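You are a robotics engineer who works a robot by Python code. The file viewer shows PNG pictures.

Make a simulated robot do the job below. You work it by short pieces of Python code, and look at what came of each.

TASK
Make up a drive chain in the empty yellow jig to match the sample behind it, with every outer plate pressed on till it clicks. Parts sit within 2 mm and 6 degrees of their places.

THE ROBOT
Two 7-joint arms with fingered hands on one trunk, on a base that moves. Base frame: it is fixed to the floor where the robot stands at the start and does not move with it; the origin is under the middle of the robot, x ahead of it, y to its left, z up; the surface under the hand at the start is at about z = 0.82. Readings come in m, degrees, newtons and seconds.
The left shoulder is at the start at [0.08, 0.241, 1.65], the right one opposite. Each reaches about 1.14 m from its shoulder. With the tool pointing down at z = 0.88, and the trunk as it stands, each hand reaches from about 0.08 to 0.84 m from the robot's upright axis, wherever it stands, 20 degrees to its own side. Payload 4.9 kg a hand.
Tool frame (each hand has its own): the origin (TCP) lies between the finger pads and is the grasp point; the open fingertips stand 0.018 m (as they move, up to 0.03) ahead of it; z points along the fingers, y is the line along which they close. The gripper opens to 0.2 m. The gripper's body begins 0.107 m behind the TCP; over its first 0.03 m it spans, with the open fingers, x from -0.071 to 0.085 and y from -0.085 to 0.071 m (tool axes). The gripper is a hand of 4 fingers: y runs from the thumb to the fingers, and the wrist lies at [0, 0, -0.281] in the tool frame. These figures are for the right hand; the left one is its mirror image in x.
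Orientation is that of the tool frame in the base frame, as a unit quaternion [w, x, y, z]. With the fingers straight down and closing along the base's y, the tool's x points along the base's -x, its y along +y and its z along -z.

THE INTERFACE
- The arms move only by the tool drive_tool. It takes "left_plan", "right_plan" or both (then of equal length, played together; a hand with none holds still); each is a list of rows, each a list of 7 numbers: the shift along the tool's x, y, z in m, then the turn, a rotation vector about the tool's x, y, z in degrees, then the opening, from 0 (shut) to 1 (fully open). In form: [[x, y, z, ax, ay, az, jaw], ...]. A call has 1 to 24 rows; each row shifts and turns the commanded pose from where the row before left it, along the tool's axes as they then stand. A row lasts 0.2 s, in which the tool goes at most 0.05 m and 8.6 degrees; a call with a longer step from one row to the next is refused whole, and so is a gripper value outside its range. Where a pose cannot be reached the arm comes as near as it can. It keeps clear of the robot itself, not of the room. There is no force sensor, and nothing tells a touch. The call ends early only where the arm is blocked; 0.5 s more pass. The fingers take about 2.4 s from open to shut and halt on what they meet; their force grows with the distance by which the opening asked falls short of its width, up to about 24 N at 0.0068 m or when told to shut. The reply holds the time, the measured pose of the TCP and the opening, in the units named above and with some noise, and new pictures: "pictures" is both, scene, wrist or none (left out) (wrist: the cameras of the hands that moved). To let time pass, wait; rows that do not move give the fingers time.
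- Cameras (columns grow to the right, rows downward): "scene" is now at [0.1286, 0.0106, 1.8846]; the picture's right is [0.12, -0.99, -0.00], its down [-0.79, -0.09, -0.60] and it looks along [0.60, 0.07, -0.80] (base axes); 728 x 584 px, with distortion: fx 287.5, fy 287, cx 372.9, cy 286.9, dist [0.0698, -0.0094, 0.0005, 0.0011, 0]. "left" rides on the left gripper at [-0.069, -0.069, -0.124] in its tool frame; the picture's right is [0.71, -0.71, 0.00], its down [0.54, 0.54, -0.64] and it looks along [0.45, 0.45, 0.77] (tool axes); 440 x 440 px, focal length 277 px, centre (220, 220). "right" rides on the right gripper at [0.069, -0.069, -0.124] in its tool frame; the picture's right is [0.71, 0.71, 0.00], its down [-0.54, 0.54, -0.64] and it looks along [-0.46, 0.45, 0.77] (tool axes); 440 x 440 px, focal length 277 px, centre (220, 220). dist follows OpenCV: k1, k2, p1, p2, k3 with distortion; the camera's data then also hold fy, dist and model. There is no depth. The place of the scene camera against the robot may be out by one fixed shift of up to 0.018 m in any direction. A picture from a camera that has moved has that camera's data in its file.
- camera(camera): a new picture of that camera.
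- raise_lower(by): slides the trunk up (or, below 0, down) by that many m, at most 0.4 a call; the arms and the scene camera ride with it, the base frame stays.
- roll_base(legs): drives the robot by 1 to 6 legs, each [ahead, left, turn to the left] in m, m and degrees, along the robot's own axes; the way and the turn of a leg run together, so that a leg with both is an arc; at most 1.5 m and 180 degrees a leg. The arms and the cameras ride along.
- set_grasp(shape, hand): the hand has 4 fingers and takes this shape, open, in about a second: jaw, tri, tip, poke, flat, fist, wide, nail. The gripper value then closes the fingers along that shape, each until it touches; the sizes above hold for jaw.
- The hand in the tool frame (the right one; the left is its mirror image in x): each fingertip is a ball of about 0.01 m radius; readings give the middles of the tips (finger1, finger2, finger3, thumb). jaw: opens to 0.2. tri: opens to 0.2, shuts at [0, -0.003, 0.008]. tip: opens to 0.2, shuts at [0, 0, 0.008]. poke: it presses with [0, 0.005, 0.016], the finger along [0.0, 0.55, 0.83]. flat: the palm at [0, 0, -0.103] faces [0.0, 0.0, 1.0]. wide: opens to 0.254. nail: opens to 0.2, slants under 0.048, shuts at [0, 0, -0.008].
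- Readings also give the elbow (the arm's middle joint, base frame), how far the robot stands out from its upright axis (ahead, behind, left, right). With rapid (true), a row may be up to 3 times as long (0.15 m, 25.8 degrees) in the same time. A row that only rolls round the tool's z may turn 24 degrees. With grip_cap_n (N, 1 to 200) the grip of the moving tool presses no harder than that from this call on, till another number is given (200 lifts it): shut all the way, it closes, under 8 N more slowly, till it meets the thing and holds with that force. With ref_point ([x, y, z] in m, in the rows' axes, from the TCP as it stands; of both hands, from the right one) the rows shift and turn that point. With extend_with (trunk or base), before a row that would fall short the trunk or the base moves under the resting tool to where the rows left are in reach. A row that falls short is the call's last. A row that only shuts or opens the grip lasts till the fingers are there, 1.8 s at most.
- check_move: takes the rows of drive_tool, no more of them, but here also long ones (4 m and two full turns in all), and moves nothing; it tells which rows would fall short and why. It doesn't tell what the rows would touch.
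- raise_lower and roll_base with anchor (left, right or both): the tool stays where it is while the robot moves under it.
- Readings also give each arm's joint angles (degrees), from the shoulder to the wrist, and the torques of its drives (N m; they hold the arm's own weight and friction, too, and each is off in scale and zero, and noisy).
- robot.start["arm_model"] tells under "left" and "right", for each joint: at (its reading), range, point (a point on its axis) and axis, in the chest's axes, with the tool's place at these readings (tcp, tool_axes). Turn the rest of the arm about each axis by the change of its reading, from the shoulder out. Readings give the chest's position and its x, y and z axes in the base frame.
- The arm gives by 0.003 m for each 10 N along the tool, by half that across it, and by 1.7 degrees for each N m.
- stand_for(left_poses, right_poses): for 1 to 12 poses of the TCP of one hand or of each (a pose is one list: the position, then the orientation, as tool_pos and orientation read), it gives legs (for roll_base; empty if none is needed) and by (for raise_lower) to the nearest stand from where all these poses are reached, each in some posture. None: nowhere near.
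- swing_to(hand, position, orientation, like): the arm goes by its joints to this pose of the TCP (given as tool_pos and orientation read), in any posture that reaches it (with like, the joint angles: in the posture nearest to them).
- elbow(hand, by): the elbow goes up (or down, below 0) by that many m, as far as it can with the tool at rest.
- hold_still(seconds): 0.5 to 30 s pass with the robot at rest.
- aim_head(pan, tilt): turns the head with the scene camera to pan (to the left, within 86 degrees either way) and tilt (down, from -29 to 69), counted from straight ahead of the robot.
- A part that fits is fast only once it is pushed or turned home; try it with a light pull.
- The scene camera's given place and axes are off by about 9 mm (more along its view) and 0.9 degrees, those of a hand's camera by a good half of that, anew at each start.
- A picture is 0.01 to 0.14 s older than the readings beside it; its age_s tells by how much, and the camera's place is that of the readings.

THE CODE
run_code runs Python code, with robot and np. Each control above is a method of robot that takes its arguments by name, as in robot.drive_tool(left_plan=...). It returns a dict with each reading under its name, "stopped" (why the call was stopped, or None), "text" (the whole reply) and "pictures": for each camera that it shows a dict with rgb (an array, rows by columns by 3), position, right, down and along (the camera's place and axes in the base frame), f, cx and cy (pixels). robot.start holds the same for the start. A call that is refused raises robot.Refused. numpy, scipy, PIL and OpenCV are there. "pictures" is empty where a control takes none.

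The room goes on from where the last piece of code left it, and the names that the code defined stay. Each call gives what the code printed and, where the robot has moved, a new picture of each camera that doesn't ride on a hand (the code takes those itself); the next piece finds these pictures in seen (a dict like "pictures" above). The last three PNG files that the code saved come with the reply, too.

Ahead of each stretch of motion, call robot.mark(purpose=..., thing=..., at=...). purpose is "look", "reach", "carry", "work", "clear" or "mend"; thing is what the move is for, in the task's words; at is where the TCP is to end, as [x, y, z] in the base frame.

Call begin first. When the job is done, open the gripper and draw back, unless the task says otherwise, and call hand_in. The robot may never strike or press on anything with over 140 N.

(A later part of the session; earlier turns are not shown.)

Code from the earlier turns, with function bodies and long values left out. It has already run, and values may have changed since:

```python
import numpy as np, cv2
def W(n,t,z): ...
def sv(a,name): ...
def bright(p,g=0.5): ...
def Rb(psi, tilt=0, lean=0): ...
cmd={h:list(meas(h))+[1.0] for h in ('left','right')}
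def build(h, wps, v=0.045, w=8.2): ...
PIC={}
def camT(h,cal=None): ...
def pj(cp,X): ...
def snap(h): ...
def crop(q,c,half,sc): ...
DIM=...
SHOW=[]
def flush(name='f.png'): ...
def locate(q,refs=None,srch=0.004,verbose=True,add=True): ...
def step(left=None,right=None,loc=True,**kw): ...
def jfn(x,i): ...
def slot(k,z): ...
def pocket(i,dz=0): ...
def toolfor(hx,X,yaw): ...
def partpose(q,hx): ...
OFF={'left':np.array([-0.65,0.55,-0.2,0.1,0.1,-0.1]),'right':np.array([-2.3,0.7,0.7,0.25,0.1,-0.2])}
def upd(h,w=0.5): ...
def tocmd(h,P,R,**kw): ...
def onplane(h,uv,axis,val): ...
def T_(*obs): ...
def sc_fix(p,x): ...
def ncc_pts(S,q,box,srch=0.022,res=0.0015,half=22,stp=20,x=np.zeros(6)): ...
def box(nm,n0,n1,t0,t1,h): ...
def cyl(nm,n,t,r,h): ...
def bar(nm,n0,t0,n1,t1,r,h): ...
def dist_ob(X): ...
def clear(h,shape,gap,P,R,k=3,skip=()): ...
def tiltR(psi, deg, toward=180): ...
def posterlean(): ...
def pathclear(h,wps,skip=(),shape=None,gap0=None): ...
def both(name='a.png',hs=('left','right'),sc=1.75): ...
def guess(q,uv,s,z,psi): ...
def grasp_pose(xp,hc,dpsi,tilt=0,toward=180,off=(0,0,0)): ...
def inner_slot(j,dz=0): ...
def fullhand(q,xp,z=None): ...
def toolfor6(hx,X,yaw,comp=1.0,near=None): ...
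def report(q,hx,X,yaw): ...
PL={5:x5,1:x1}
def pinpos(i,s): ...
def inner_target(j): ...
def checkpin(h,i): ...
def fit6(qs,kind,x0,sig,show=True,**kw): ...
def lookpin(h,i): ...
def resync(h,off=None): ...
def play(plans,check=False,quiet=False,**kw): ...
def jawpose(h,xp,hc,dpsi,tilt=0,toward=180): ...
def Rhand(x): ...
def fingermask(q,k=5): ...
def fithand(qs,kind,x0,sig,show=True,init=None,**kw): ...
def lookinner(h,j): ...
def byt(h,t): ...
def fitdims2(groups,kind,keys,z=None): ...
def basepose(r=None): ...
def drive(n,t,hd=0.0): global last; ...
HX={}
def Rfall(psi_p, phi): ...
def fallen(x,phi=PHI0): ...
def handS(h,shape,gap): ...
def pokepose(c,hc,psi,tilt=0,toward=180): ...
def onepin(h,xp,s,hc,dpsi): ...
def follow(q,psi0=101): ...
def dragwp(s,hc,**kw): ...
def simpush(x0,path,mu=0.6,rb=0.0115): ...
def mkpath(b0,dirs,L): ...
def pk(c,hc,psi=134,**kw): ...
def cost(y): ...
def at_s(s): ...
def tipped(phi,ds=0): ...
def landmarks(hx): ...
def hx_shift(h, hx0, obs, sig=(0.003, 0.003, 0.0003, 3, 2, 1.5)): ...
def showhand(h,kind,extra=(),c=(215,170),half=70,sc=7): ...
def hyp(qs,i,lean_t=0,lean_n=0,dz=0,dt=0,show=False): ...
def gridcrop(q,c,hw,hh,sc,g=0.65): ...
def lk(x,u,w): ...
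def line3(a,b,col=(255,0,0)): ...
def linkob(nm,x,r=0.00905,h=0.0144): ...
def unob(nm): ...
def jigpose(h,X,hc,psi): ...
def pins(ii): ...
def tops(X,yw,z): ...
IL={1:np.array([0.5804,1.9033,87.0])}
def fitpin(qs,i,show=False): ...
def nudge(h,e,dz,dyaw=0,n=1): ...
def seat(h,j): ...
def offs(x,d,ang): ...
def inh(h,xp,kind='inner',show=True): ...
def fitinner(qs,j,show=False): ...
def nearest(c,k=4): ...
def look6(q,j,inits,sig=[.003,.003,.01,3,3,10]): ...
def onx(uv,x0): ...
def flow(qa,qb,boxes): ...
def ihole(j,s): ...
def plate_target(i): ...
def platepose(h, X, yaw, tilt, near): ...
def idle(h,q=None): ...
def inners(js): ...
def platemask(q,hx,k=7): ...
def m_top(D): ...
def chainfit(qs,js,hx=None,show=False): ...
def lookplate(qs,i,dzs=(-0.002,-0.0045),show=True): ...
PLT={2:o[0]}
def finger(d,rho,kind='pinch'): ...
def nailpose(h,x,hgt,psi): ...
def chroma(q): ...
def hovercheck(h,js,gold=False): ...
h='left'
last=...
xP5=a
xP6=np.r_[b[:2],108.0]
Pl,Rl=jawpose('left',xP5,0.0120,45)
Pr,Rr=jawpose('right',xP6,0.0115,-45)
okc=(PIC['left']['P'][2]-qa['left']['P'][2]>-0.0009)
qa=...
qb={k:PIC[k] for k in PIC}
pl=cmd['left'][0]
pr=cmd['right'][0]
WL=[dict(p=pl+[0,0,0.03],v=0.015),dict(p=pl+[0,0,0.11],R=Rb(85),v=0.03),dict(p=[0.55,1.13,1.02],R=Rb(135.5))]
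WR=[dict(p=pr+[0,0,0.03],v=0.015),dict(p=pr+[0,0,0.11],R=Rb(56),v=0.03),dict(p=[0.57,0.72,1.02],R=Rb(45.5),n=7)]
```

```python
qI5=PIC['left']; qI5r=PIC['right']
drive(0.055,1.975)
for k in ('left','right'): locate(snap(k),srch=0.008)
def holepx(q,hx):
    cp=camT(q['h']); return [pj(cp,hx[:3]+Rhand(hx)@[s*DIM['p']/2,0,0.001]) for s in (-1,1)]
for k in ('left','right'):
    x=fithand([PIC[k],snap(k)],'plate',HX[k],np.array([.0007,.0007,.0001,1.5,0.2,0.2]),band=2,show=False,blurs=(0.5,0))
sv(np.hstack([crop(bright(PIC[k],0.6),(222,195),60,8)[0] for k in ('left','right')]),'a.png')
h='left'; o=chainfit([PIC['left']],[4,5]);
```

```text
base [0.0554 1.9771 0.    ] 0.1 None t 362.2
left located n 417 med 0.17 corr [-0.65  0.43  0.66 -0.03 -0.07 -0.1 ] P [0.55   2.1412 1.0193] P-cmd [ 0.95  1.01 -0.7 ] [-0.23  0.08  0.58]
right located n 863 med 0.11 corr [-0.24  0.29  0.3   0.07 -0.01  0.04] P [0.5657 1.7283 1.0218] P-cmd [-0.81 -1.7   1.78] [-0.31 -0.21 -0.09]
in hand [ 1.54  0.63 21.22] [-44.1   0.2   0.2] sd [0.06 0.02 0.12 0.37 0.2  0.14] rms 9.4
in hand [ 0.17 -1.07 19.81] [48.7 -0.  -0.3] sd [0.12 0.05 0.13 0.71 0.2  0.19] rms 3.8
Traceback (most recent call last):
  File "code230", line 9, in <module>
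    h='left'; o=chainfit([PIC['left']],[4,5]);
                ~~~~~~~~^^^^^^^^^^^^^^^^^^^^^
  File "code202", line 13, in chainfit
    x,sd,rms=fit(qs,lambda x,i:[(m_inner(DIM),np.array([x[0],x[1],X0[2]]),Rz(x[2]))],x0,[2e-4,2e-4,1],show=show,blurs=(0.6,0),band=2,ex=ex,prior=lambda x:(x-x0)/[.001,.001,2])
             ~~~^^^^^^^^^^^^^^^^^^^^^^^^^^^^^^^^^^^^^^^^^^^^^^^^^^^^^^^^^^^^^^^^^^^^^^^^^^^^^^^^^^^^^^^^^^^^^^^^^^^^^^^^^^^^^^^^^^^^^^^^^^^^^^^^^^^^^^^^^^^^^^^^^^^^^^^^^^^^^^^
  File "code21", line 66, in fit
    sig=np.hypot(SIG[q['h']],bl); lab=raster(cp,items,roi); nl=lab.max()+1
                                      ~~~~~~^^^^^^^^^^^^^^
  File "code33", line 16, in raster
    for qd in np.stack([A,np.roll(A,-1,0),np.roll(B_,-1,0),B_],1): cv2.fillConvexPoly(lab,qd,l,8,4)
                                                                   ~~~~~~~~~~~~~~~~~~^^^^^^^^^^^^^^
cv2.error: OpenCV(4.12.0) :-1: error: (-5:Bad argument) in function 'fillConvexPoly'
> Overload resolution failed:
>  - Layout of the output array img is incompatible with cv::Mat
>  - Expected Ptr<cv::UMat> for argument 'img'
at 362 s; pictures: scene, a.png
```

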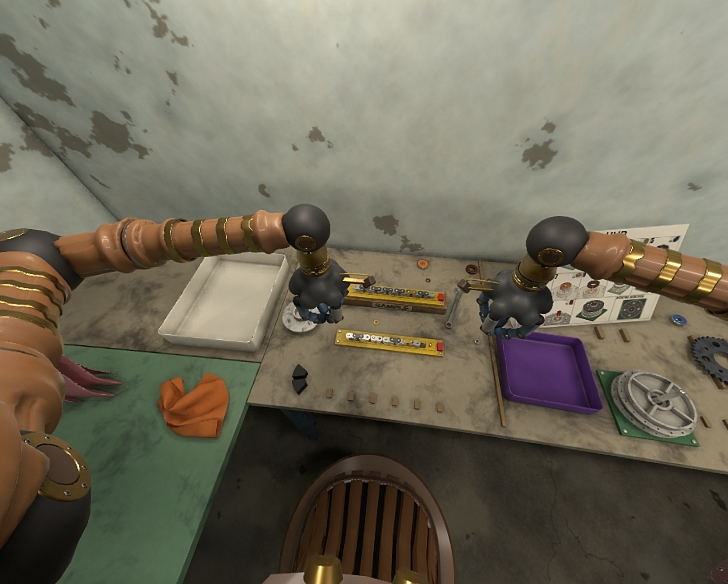

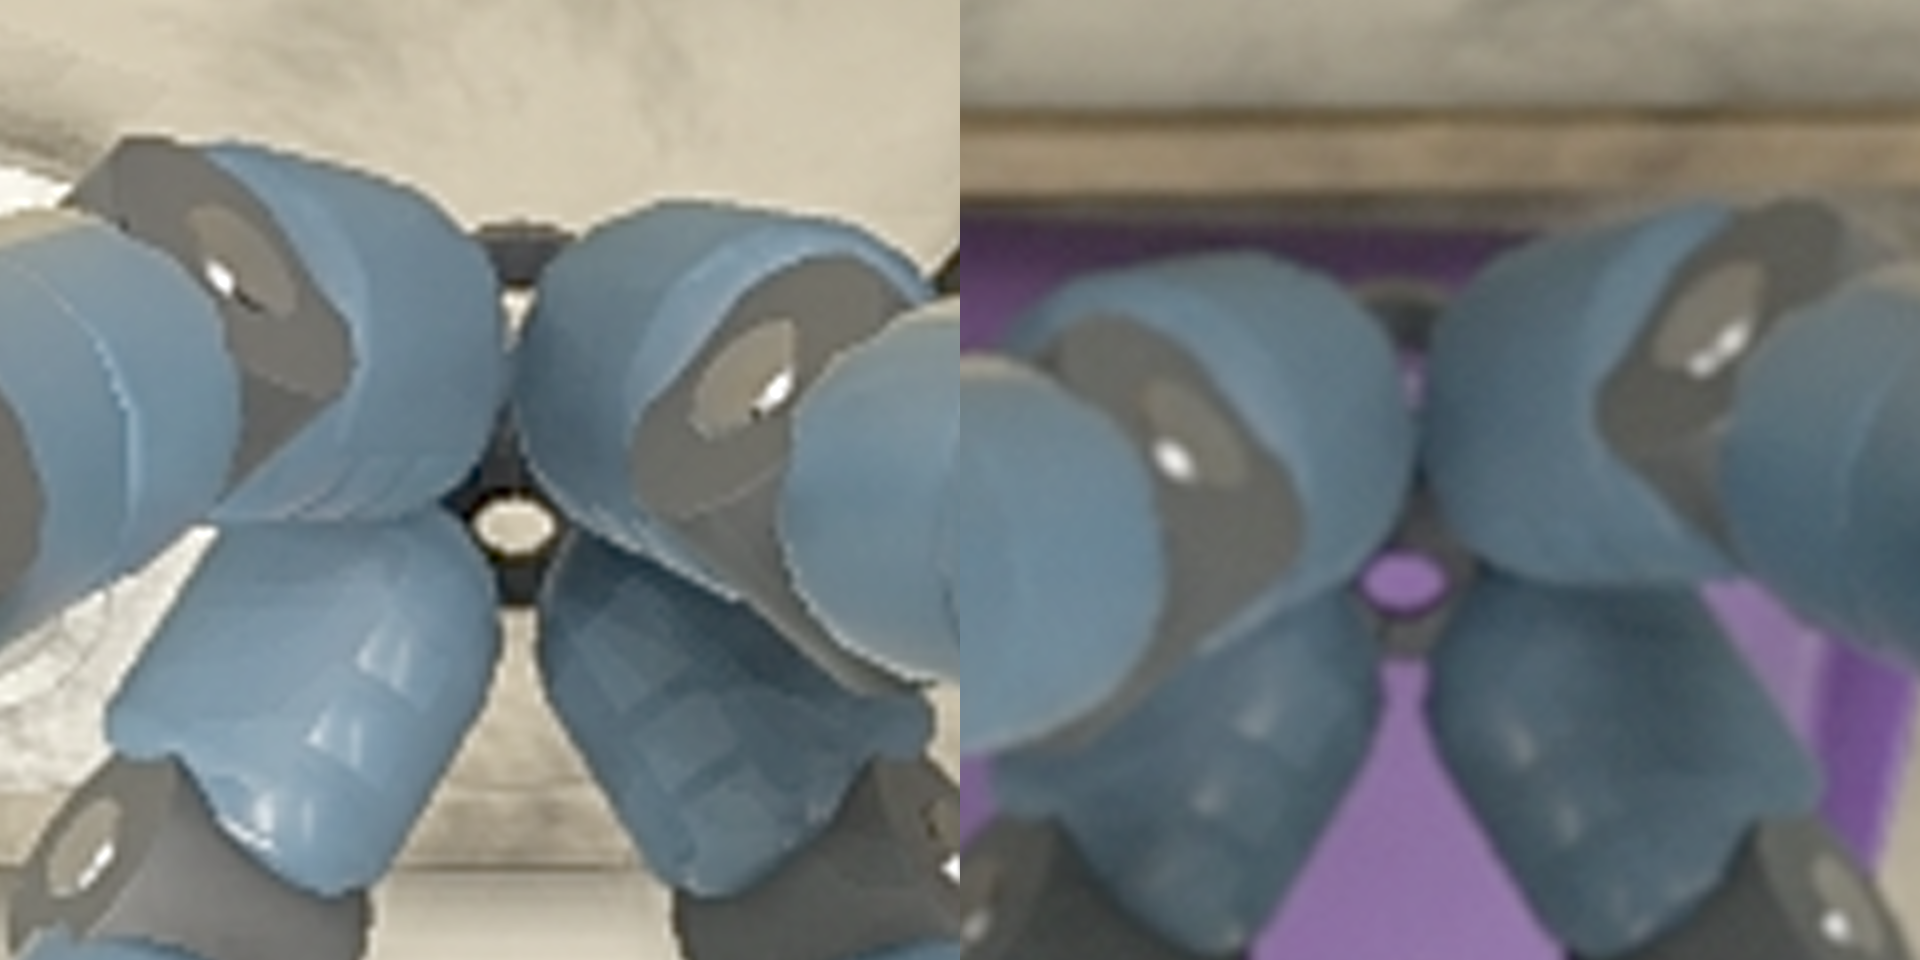

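```python
HX['left']=np.array([0.0015,0.00066,0.0212,-44.4,0,0]); HX['right']=np.array([0.0001,-0.0008,0.0198,46.5,0,0])
IL[4]=np.array([0.5792,2.0179,90.0]); IL[5]=np.array([0.5786,2.0555,91.8]); IL[6]=np.r_[inner_slot(6)[:2]+[-0.0001,0.0001],90.5]
X,yaw=plate_target(4); print(X,yaw,PL[4]); yaw=90.8
P,R=platepose(h,X,yaw,0,Rb(135))
OFF['left']=np.array([1.2,1.2,-1.5,-0.1,0.5,0.5])
WL=[tocmd(h,P+[0,0.01,0.06],R),tocmd(h,P+[0,0,0.022],R,v=0.02),tocmd(h,P+[0,0,0.007],R,v=0.008),dict(n=1)]
robot.mark(purpose='carry',thing='outer plate',at=list(W(*P)))
step(left=WL)
qs=[PIC[h]]+[locate(snap(h),add=False,verbose=False)]
x=fithand(qs,'plate',HX[h],np.array([.0005,.0005,.00005,1,0.1,0.1]),band=2,show=False,blurs=(0.5,0))
o=chainfit(qs,[3,4],HX[h]); e=report(qs[0],HX[h],X,yaw)
showhand(h,'plate',extra=inners([3,4,5]),c=(225,170),half=70,sc=7)
```

```text
hole distance 18.49
[0.5791 2.0367 0.8507] 90.92891837595207 [ 0.5792  2.0366 90.5417]
t 364.5 chest z 1.4164
left p [0.5792 2.0324 0.8793] err mm [ 0.7 -1.5 -1.1] psi 135.7 rot err [-0.12  0.16  1.02] gap 0.0066 q [38.3, 63.3, -106.6, 113.7, 58.5, -86.8, 125.7]
    tips [[-0.0154, 0.0005, 0.0086], [-0.0011, 0.0144, 0.0083], [0.0155, -0.001, 0.0088], [0.0002, -0.0126, 0.0074]]
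left located n 69 med 0.21 corr [ 0.75  0.25  0.61 -0.07 -0.01 -0.03] P [0.5806 2.0327 0.8798] P-cmd [ 2.19 -1.27 -0.58] [-0.13  0.16  0.95]
in hand [ 1.42  0.72 21.2 ] [-44.   0.  -0.] sd [0.15 0.07 0.07 0.79 0.1  0.1 ] rms 6.8
3 vs stored [-0.02  0.06 -0.82] vs slot [-0.31  0.96] 89.8 sd [0.04 0.06 0.25] rms 12.8
4 vs stored [ 0.08 -0.12 -0.25] vs slot [-0.06  0.27] 89.8 sd [0.08 0.07 0.51] rms 13.4
part-target mm [ 1.11 -2.48  7.91] yaw err 0.45 lean n,t [-0.3  0. ]
at 365 s; pictures: scene, a.png
```

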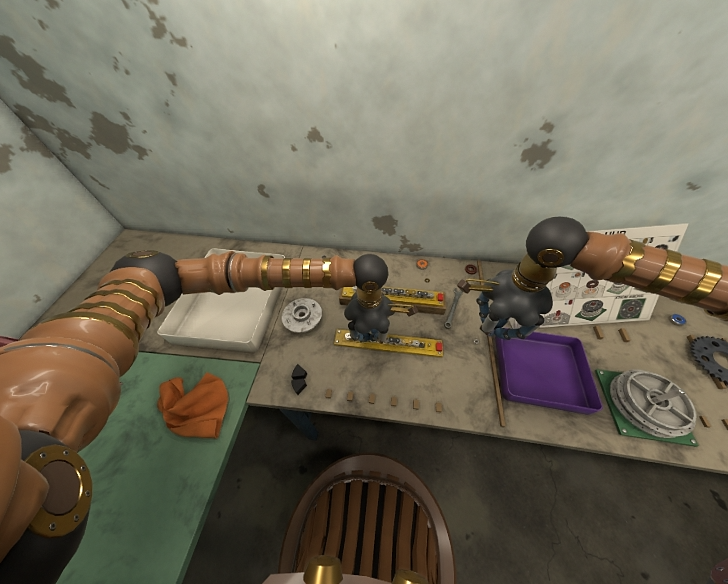

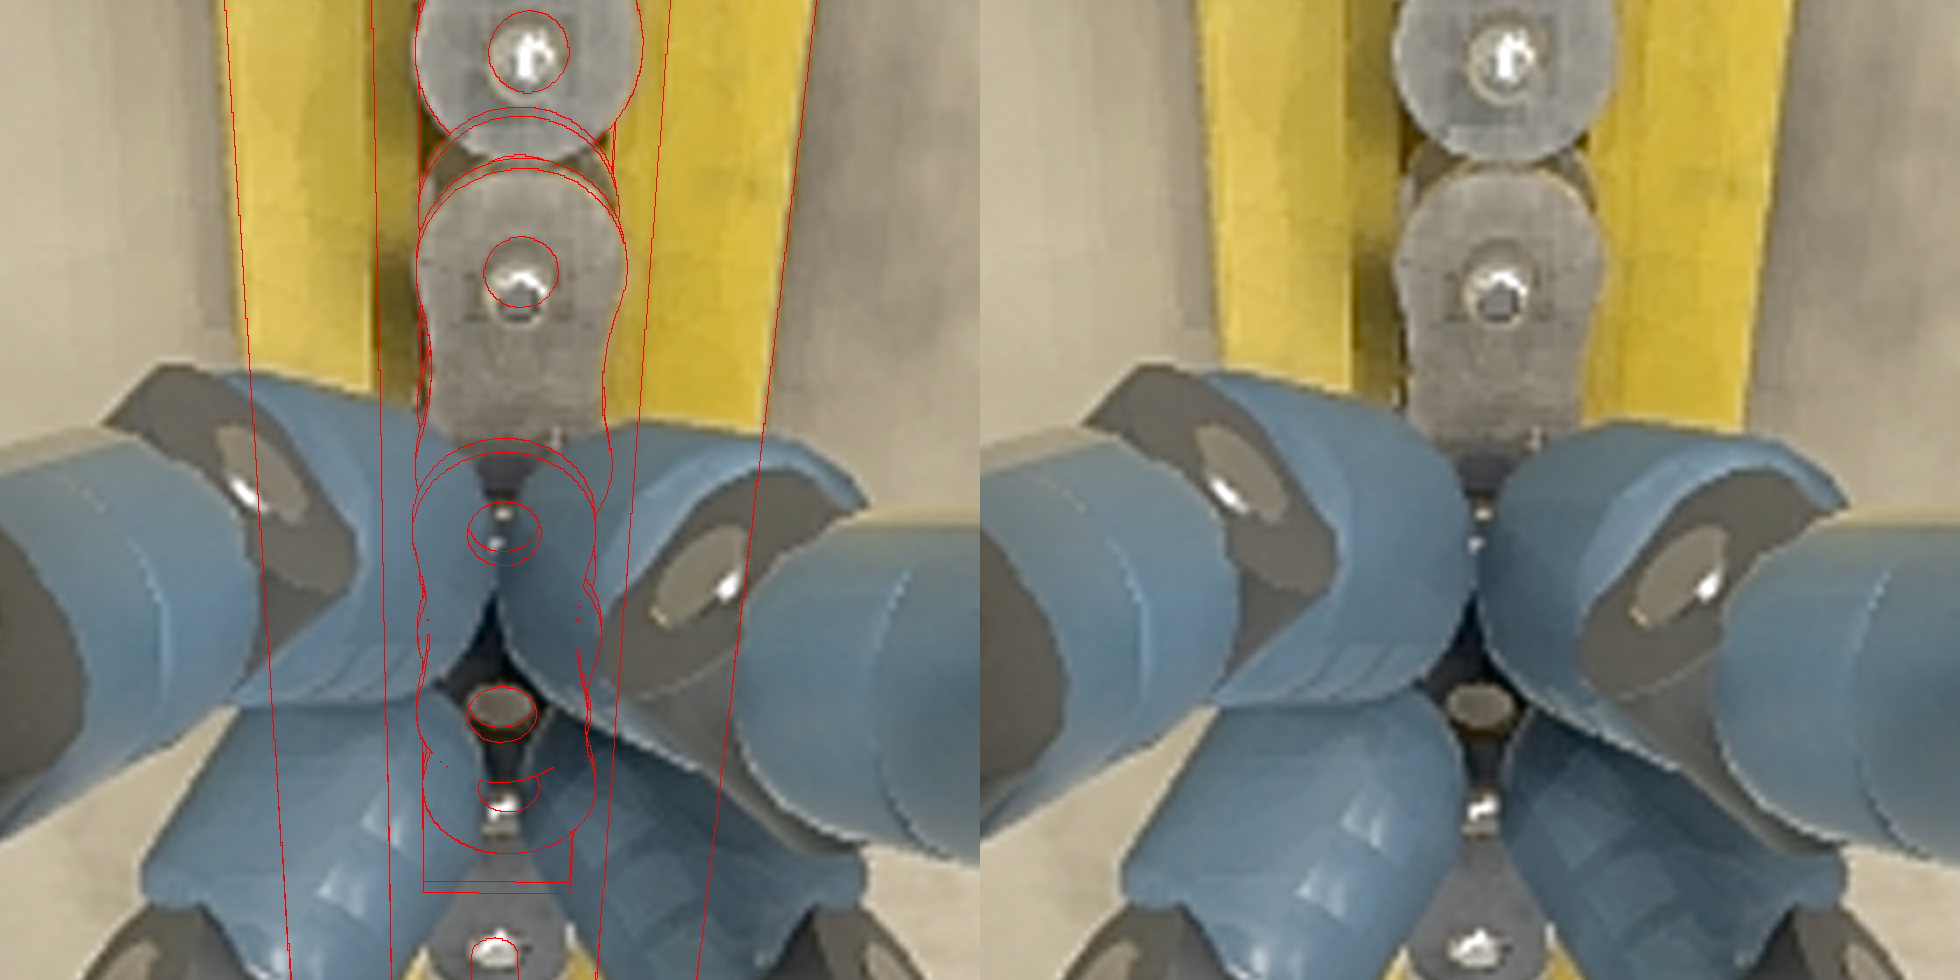

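```python
HX[h]=fithand(qs,'plate',np.r_[0.0017,0.0009,0.0216,-44.2,0,0],np.array([.0005,.0005,.00005,1,0.1,0.1]),band=2,show=False,blurs=(0.5,0))
e=report(qs[0],HX[h],X,yaw)
step(left=nudge(h,e,0.002-e[2],dyaw=0.5,n=3))
e=report(PIC[h],HX[h],X,yaw); o=chainfit([PIC[h]],[3,4],HX[h])
showhand(h,'plate',extra=inners([4,5]),c=(225,180),half=55,sc=9)
```

```text
in hand [ 1.6   0.91 21.6 ] [-44.   0.  -0.] sd [0.16 0.06 0.07 0.77 0.1  0.1 ] rms 6.7
part-target mm [ 1.21 -2.23  7.52] yaw err 0.85 lean n,t [-0.3  0. ]
t 365.4 chest z 1.4164
left p [0.5788 2.0359 0.8733] err mm [ 1.6 -0.3 -1.6] psi 135.1 rot err [0.01 0.38 0.88] gap 0.0066 q [38.6, 63.1, -107.2, 113.4, 58.1, -86.4, 124.9]
    tips [[-0.0154, 0.0005, 0.0086], [-0.0011, 0.0144, 0.0083], [0.0155, -0.001, 0.0088], [0.0002, -0.0126, 0.0074]]
left located n 186 med 0.21 corr [ 1.24  0.41  0.58 -0.01 -0.01  0.04] P [0.5798 2.0355 0.8741] P-cmd [ 2.56 -0.71 -0.84] [-0.07  0.3   0.94]
part-target mm [0.33 0.58 1.74] yaw err 0.34 lean n,t [-0.2 -0. ]
3 vs stored [ 0.11 -0.03 -0.41] vs slot [-0.19  0.88] 90.2 sd [0.05 0.08 0.33] rms 13.5
4 vs stored [ 0.12 -0.1  -0.65] vs slot [-0.02  0.29] 89.4 sd [0.08 0.08 0.58] rms 12.5
at 365 s; pictures: scene, a.png
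```

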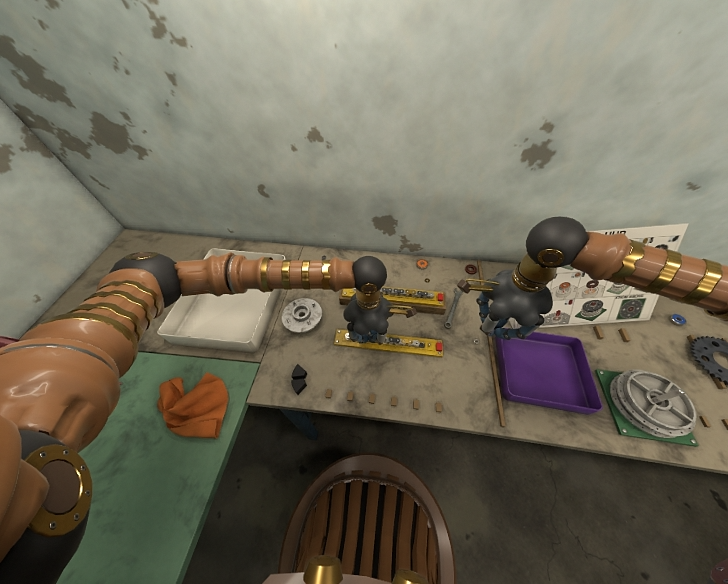

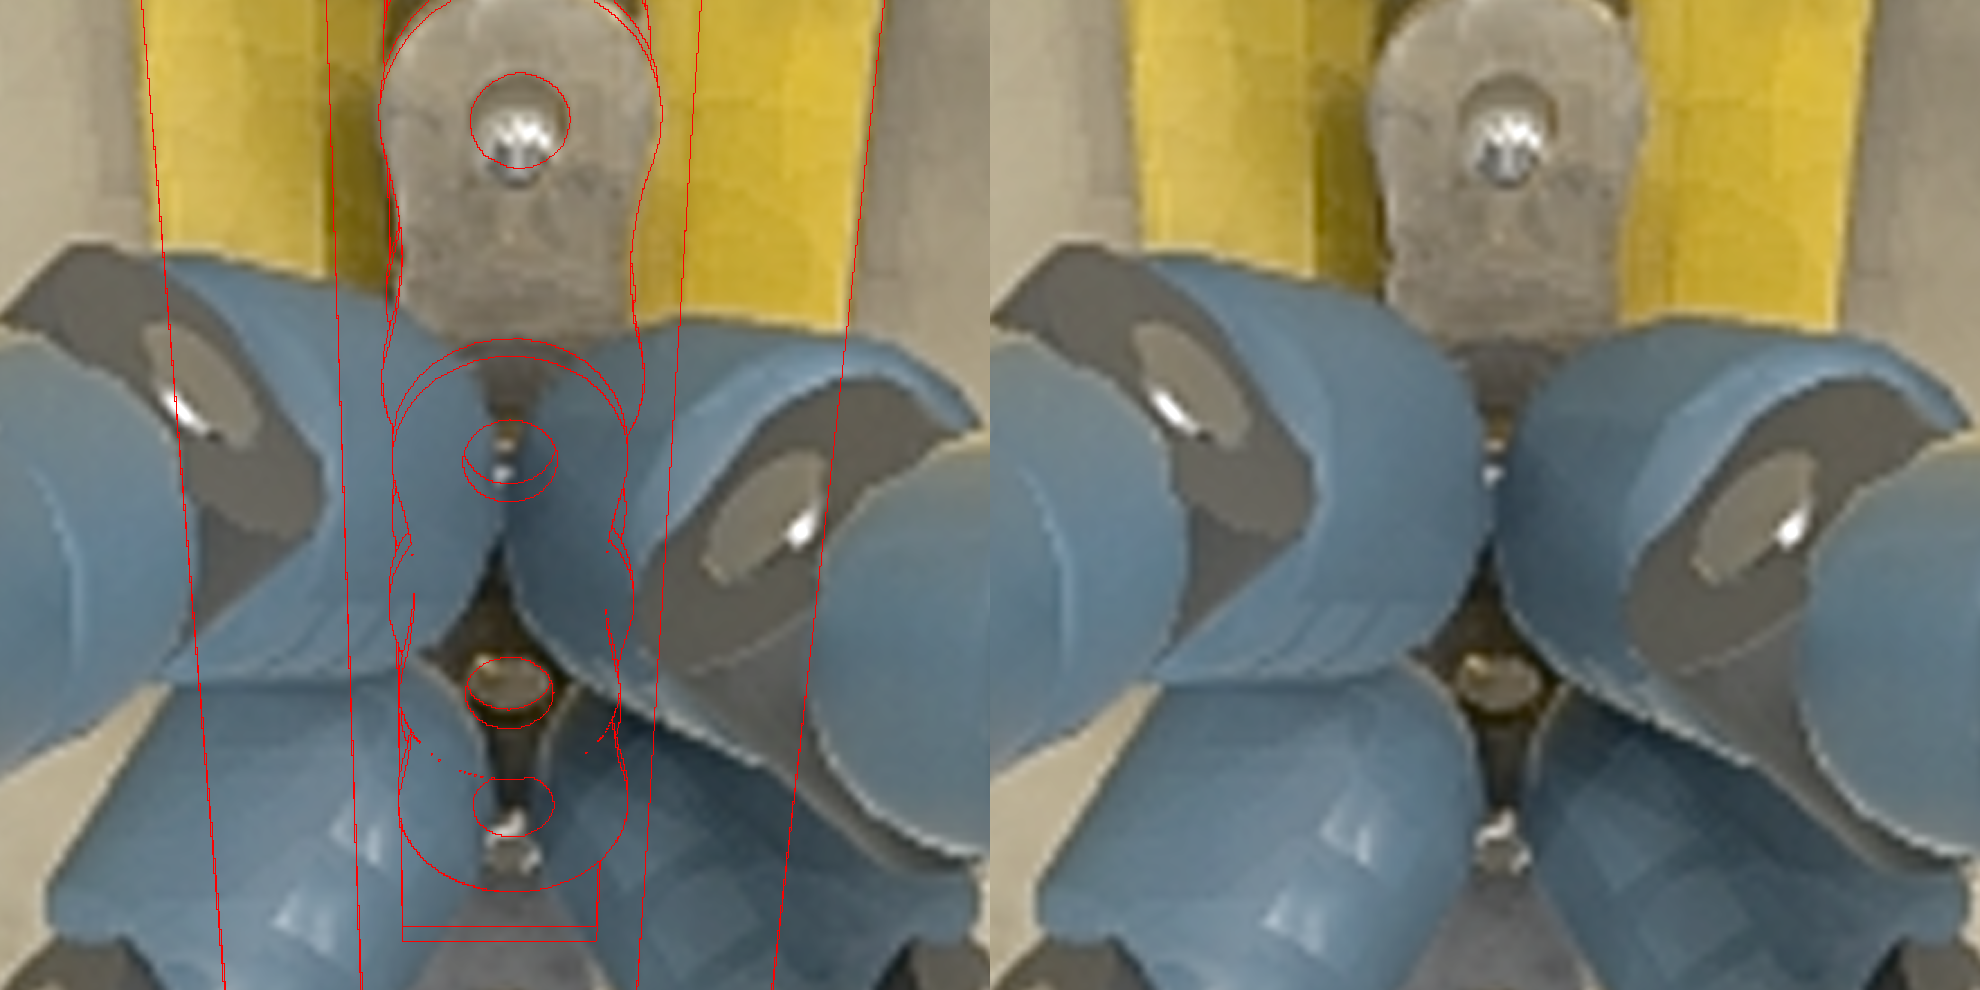

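```python
qh=PIC[h]
step(left=[dict(p=cmd[h][0]+[-0.0003,-0.0007,-0.0008],n=1),dict(p=cmd[h][0]+[-0.0003,-0.0007,-0.0042],n=3),dict(n=1)])
e=report(PIC[h],HX[h],X,yaw)
sv(np.hstack([crop(bright(x_,0.55),(226,190),40,11)[0] for x_ in (qh,PIC[h])]),'a.png')
```

```text
t 366.5 chest z 1.4156
left p [0.5776 2.0356 0.8693] err mm [ 0.6  0.1 -1.4] psi 135.1 rot err [0.01 0.38 0.88] gap 0.0066 q [38.3, 63.5, -107.8, 113.3, 58.2, -85.6, 125.4]
    tips [[-0.0154, 0.0005, 0.0086], [-0.0011, 0.0144, 0.0083], [0.0155, -0.001, 0.0088], [0.0002, -0.0126, 0.0074]]
left located n 279 med 0.16 corr [ 0.68 -0.91  0.58 -0.12 -0.05  0.06] P [0.579  2.0344 0.87  ] P-cmd [ 2.01 -1.12 -0.66] [-0.13  0.27  0.96]
part-target mm [-0.51 -0.55 -2.28] yaw err 0.36 lean n,t [-0.2  0. ]
at 367 s; pictures: scene, a.png
```

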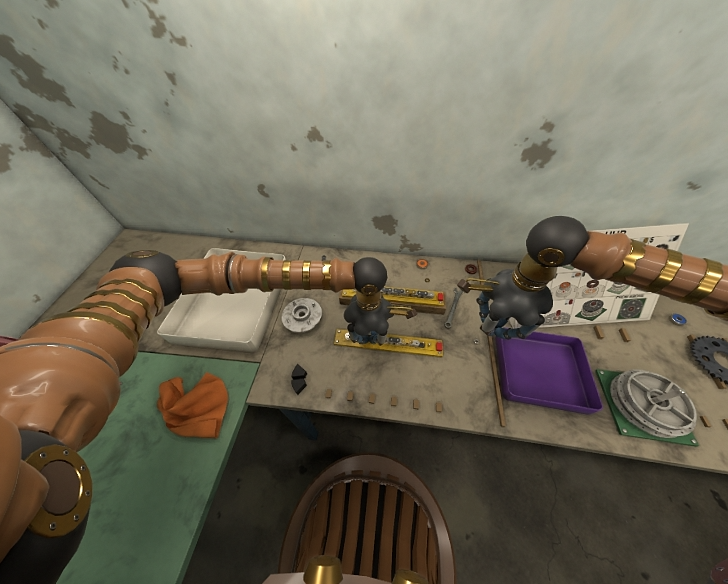

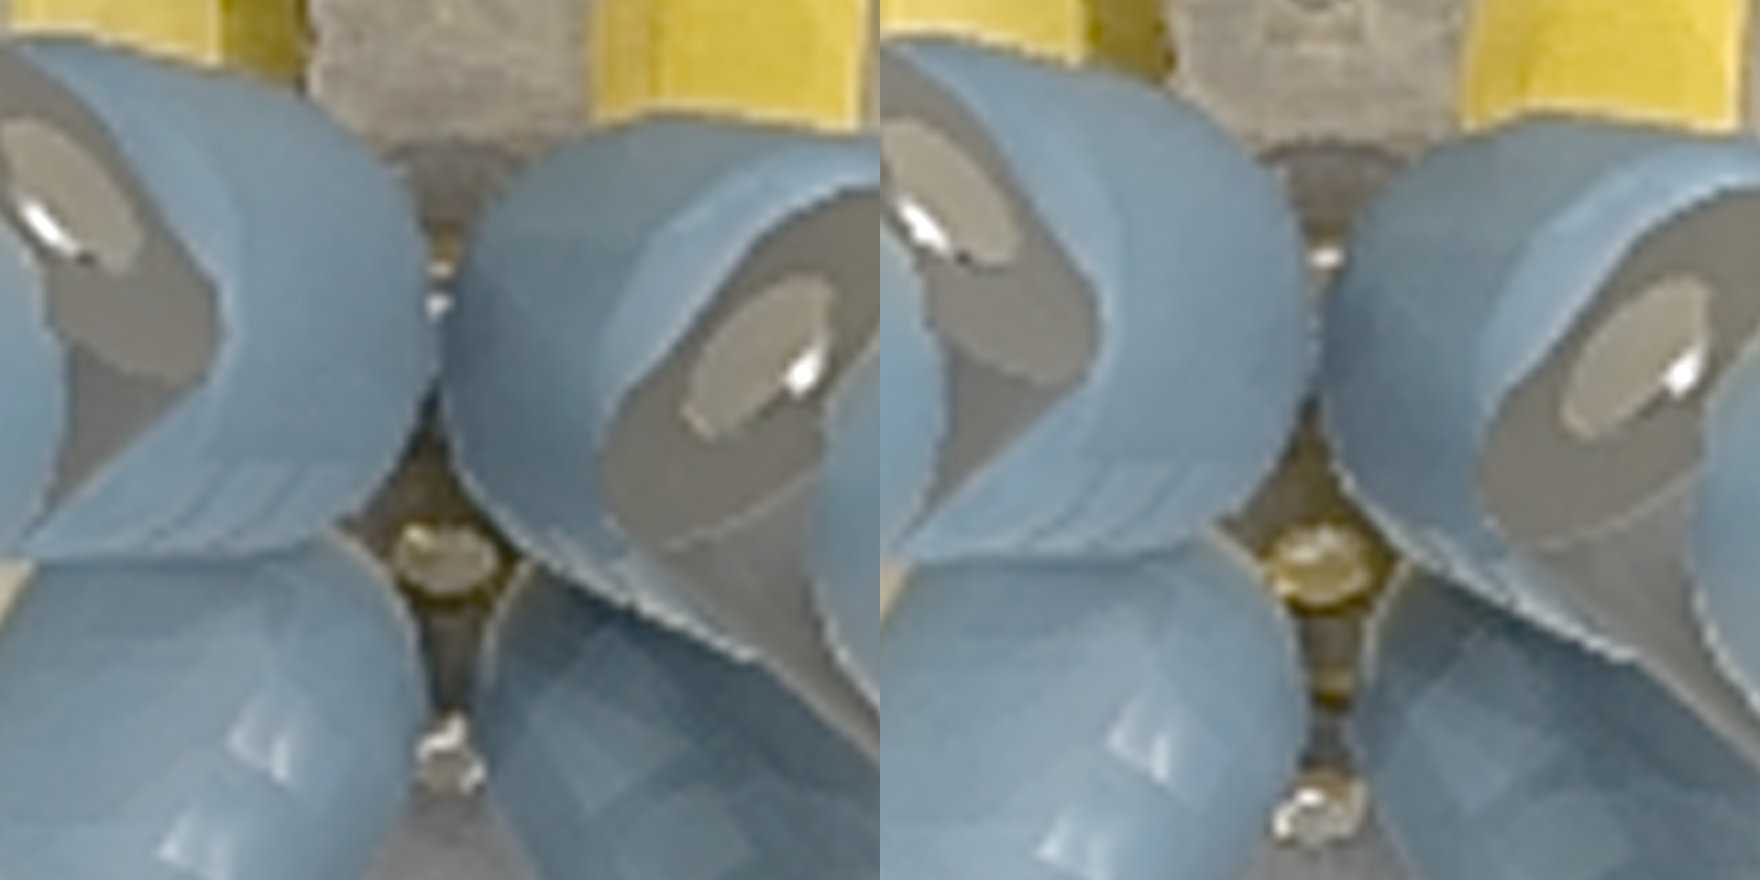

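```python
robot.mark(purpose='clear',thing='outer plate',at=list(W(0.58,2.06,0.92)))
step(left=[dict(g=0.125,n=1),dict(n=1)])
o=lookplate([PIC[h]],4,dzs=(-0.004,)); PLT[4]=o[0]
sv(crop(bright(PIC[h],0.6),(226,185),55,9)[0],'a.png')
```

```text
t 367.7 chest z 1.4156
left p [0.5774 2.0357 0.8693] err mm [ 0.4  0.2 -1.4] psi 135.1 rot err [0.01 0.38 0.88] gap 0.0253 q [38.3, 63.5, -107.8, 113.3, 58.2, -85.6, 125.4]
    tips [[-0.0227, -0.0001, 0.008], [0.0001, 0.0215, 0.008], [0.023, 0.0, 0.0078], [0.0005, -0.0215, 0.0083]]
left located n 250 med 0.13 corr [ 0.66 -0.91  0.52 -0.11 -0.03  0.04] P [0.5787 2.0345 0.87  ] P-cmd [ 1.78 -1.02 -0.71] [-0.11  0.3   0.94]
hole distance 18.49
plate [0.579  2.0368 0.8474] yaw, lean n,t [90.  -1.7  2.6] sd [0.09 0.22 0.33 0.42 1.22 0.55] rms 10.7
  vs target [-0.03  0.05 -3.31] underside over inner top 2.39
at 368 s; pictures: scene, a.png
```

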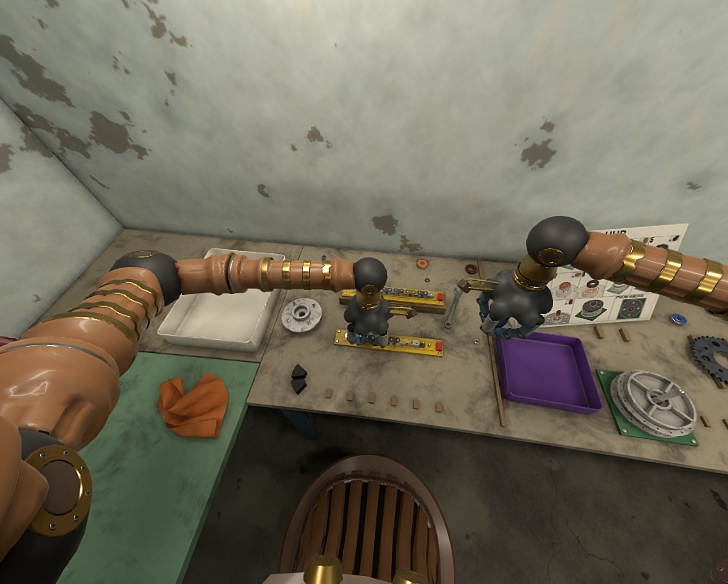

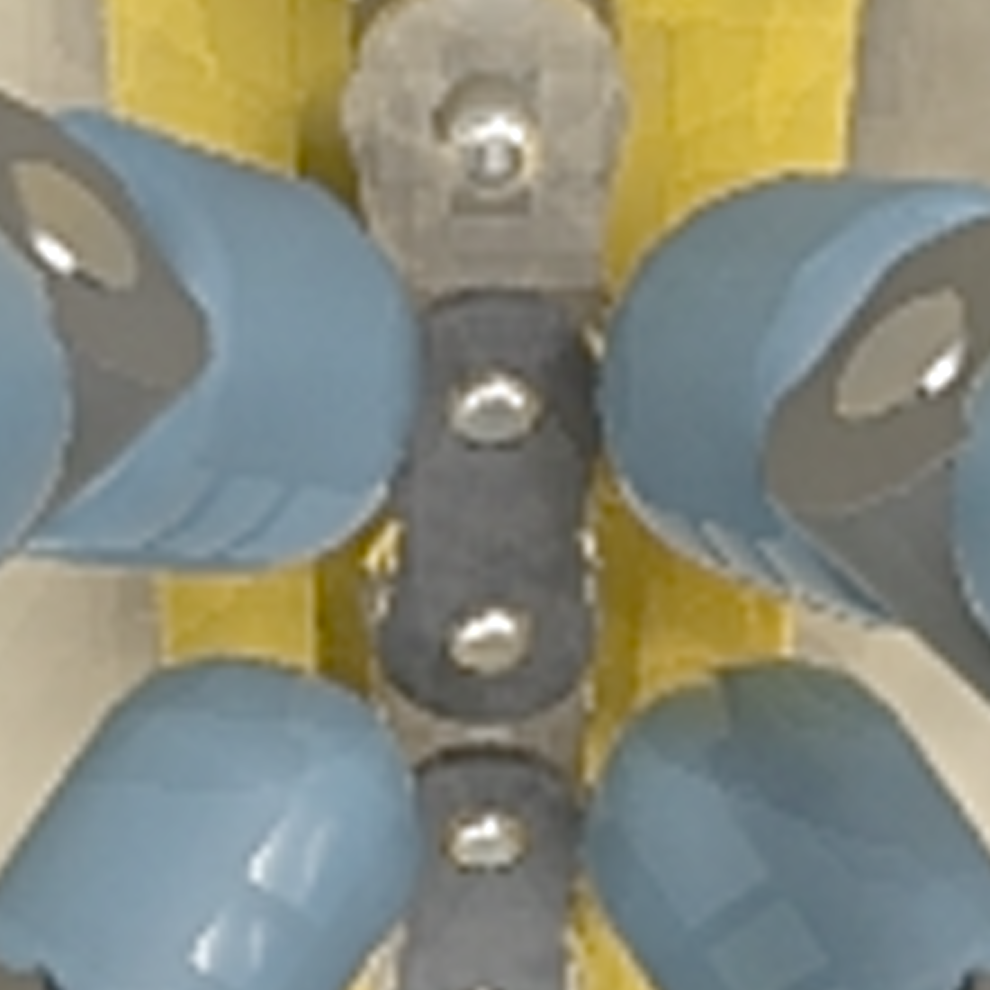

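```python
h='right'
X,yaw=plate_target(3); print(X,yaw,PL[3]); yaw=90.8
P,R=platepose(h,X,yaw,0,Rb(45))
OFF['right']=np.array([-0.9,-1.8,-0.4,-0.4,0.0,-0.25])
pl=cmd['left'][0]
WL=[dict(p=pl+[0,0,0.03],v=0.015),dict(p=[0.565,2.14,0.95],R=Rb(112)),dict(p=[0.56,2.25,1.02],R=Rb(55))]
WR=[dict(n=3),tocmd(h,P+[0,-0.08,0.09],R),tocmd(h,P+[0,0,0.03],R,v=0.03),tocmd(h,P+[0,0,0.007],R,v=0.008),dict(n=1)]
a=build('left',WL); b=build('right',WR)
print(len(a),len(b),min(np.linalg.norm(a[min(i,len(a)-1)][0]-b[min(i,len(b)-1)][0]) for i in range(max(len(a),len(b)))))
pathclear('left',WL[1:]); pathclear('right',WR,gap0=0.009)
robot.mark(purpose='carry',thing='outer plate',at=list(W(*P)))
step(WL,WR)
qs=[PIC[h]]+[locate(snap(h),add=False,verbose=False)]
x=fithand(qs,'plate',HX[h],np.array([.0005,.0005,.00005,1,0.1,0.1]),band=2,show=False,blurs=(0.5,0))
o=lookplate(qs,4,dzs=(-0.0037,)); e=report(qs[0],HX[h],X,yaw)
showhand(h,'plate',extra=inners([3,4]),c=(218,175),half=70,sc=7)
```

```text
hole distance 18.48
[0.5792 1.9991 0.8507] 90.30968845624582 [ 0.5794  1.9982 91.1966]
12 16 0.26691471640389935
left path clearance (24.0, 'chain', 'row', 0, 'of', 10) low 57.8
right path clearance (5.8, 'chain', 'row', 14, 'of', 16) low 39.8
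t 372.1 chest z 1.417
left p [0.559  2.2495 1.02  ] err mm [-1.  -0.5  0. ] psi 55.5 rot err [-0.08  0.08  0.5 ] gap 0.0253 q [64.3, 88.9, -106.8, 130.5, 78.1, -77.9, 33.0]
    tips [[-0.0227, -0.0001, 0.008], [0.0001, 0.0215, 0.008], [0.0216, -0.0001, 0.0084], [0.0005, -0.0215, 0.0083]]
right p [0.5797 1.9961 0.8776] err mm [-0.9 -4.1 -0.3] psi 44.7 rot err [-0.26 -0.33  0.12] gap 0.0092 q [27.4, 65.2, -105.3, 108.8, 61.0, -84.5, 131.6]
    tips [[0.0164, 0.0004, 0.0077], [0.0004, 0.0151, 0.0078], [-0.0157, -0.0007, 0.0086], [-0.0001, -0.0138, 0.0074]]
left located n 440 med 0.17 corr [-3.01  1.33 -0.13  0.14 -0.21  0.01] P [0.5566 2.2506 1.0198] P-cmd [-3.42  0.58 -0.21] [-0.03 -0.09  0.52]
right located n 71 med 0.30 corr [ 0.48 -0.36 -0.86 -0.02  0.01 -0.01] P [0.5803 1.9976 0.8769] P-cmd [-0.37 -2.67 -1.01] [-0.27 -0.28  0.08]
in hand [ 0.33 -1.1  19.8 ] [46.3  0.  -0. ] sd [0.2  0.09 0.09 0.83 0.1  0.1 ] rms 6.6
hole distance 18.49
plate [0.5788 2.0371 0.8484] yaw, lean n,t [91.3  0.8  4.9] sd [0.05 0.06 0.13 0.23 0.48 0.59] rms 9.3
  vs target [-0.23  0.44 -2.29] underside over inner top 3.41
part-target mm [ 0.62 -0.82  6.39] yaw err 0.33 lean n,t [-0.3 -0.1]
at 372 s; pictures: scene, a.png
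```

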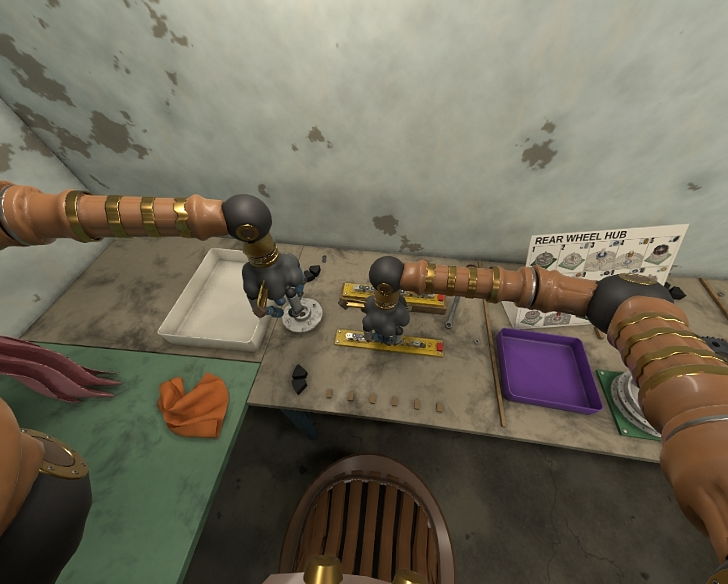

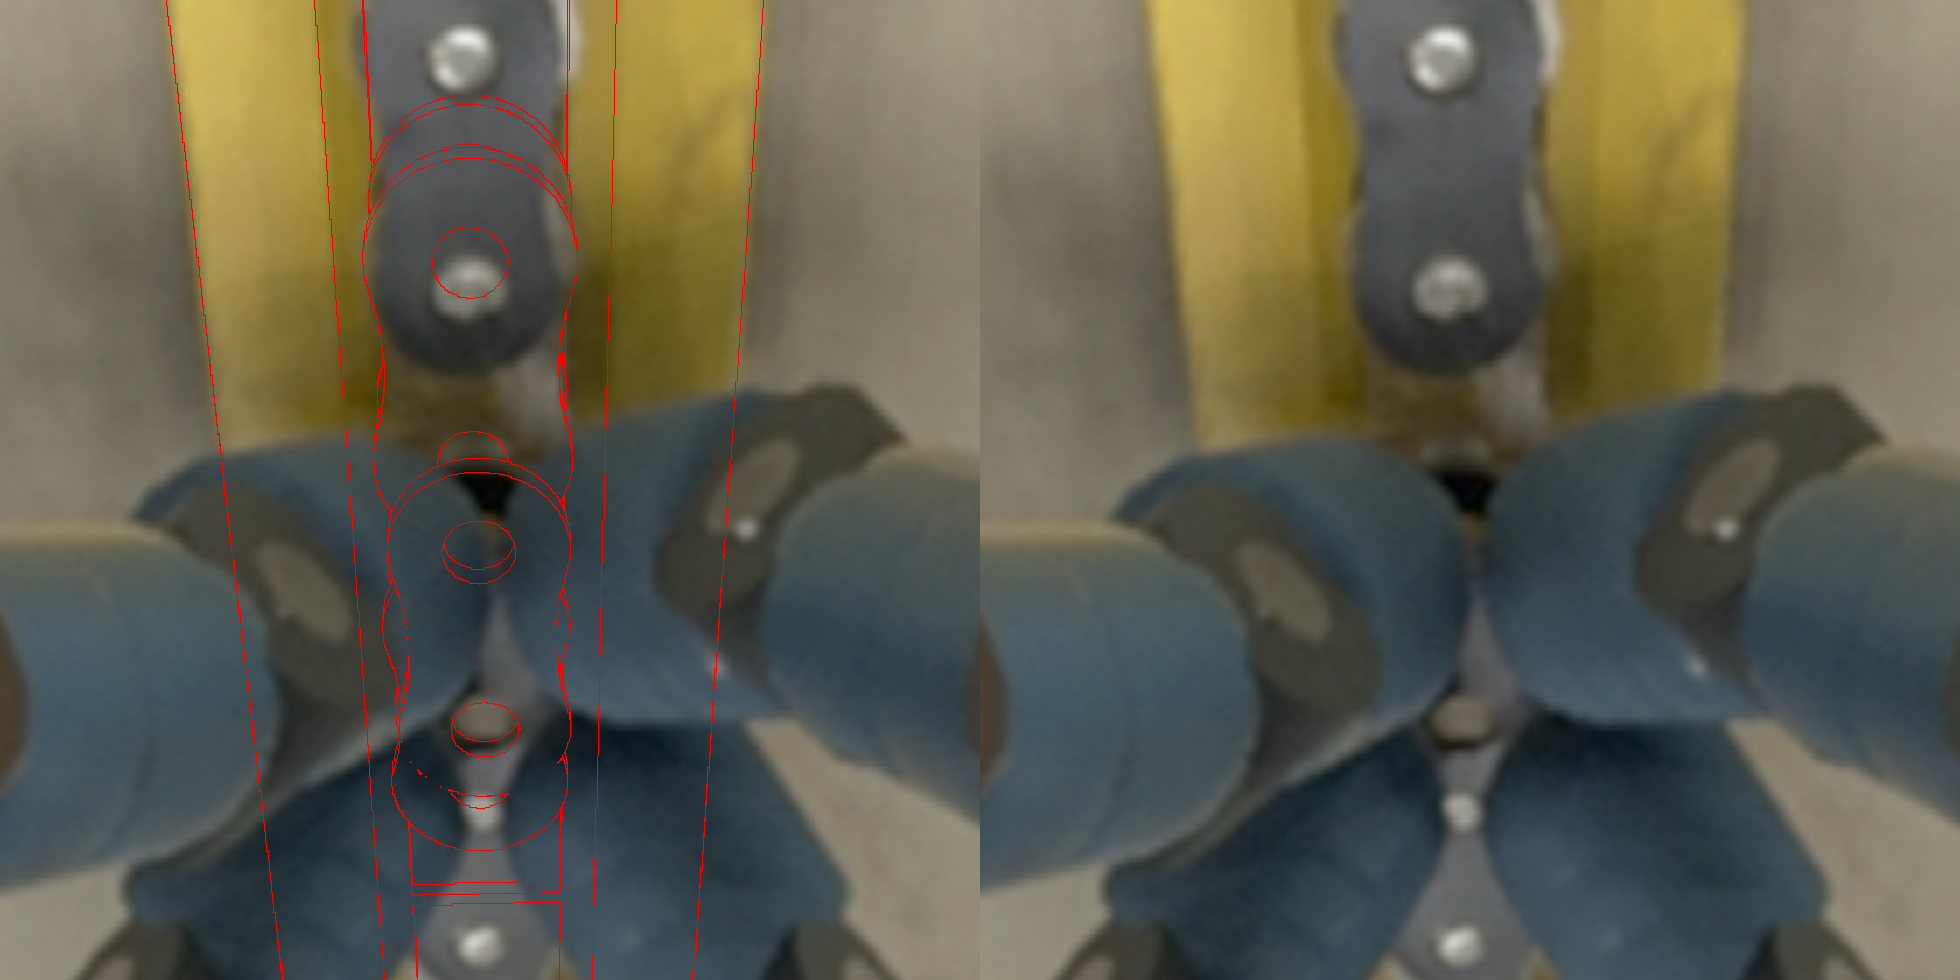

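```python
HX[h]=(HX[h]+x)/2; e=report(qs[0],HX[h],X,yaw)
step(right=nudge(h,e,0.002-e[2],dyaw=0.2,n=3))
e=report(PIC[h],HX[h],X,yaw); o=lookplate([PIC[h]],4,dzs=(-0.003,))
showhand(h,'plate',extra=inners([3,4]),c=(218,185),half=55,sc=9)
```

```text
part-target mm [ 0.6  -0.64  6.38] yaw err 0.24 lean n,t [-0.3 -0.1]
t 373.7 chest z 1.417
right p [0.5808 1.997  0.8736] err mm [ 0.7 -3.9  0.1] psi 44.0 rot err [-0.42 -0.32 -0.37] gap 0.0092 q [27.4, 64.8, -105.5, 108.4, 60.7, -84.5, 131.9]
    tips [[0.0164, 0.0004, 0.0077], [0.0004, 0.0151, 0.0078], [-0.0157, -0.0007, 0.0086], [-0.0001, -0.0138, 0.0074]]
right located n 118 med 0.14 corr [-0.19 -0.21 -1.42 -0.03  0.03  0.09] P [0.5796 1.9977 0.8727] P-cmd [-0.4  -3.22 -0.89] [-0.45 -0.26 -0.22]
part-target mm [-0.03 -0.61  2.13] yaw err -0.26 lean n,t [-0.3  0.1]
hole distance 18.49
plate [0.5785 2.0367 0.848 ] yaw, lean n,t [90.5  2.7 -2.7] sd [0.09 0.2  0.47 0.4  1.52 0.79] rms 8.1
  vs target [-0.55  0.03 -2.67] underside over inner top 3.03
at 374 s; pictures: scene, a.png
```

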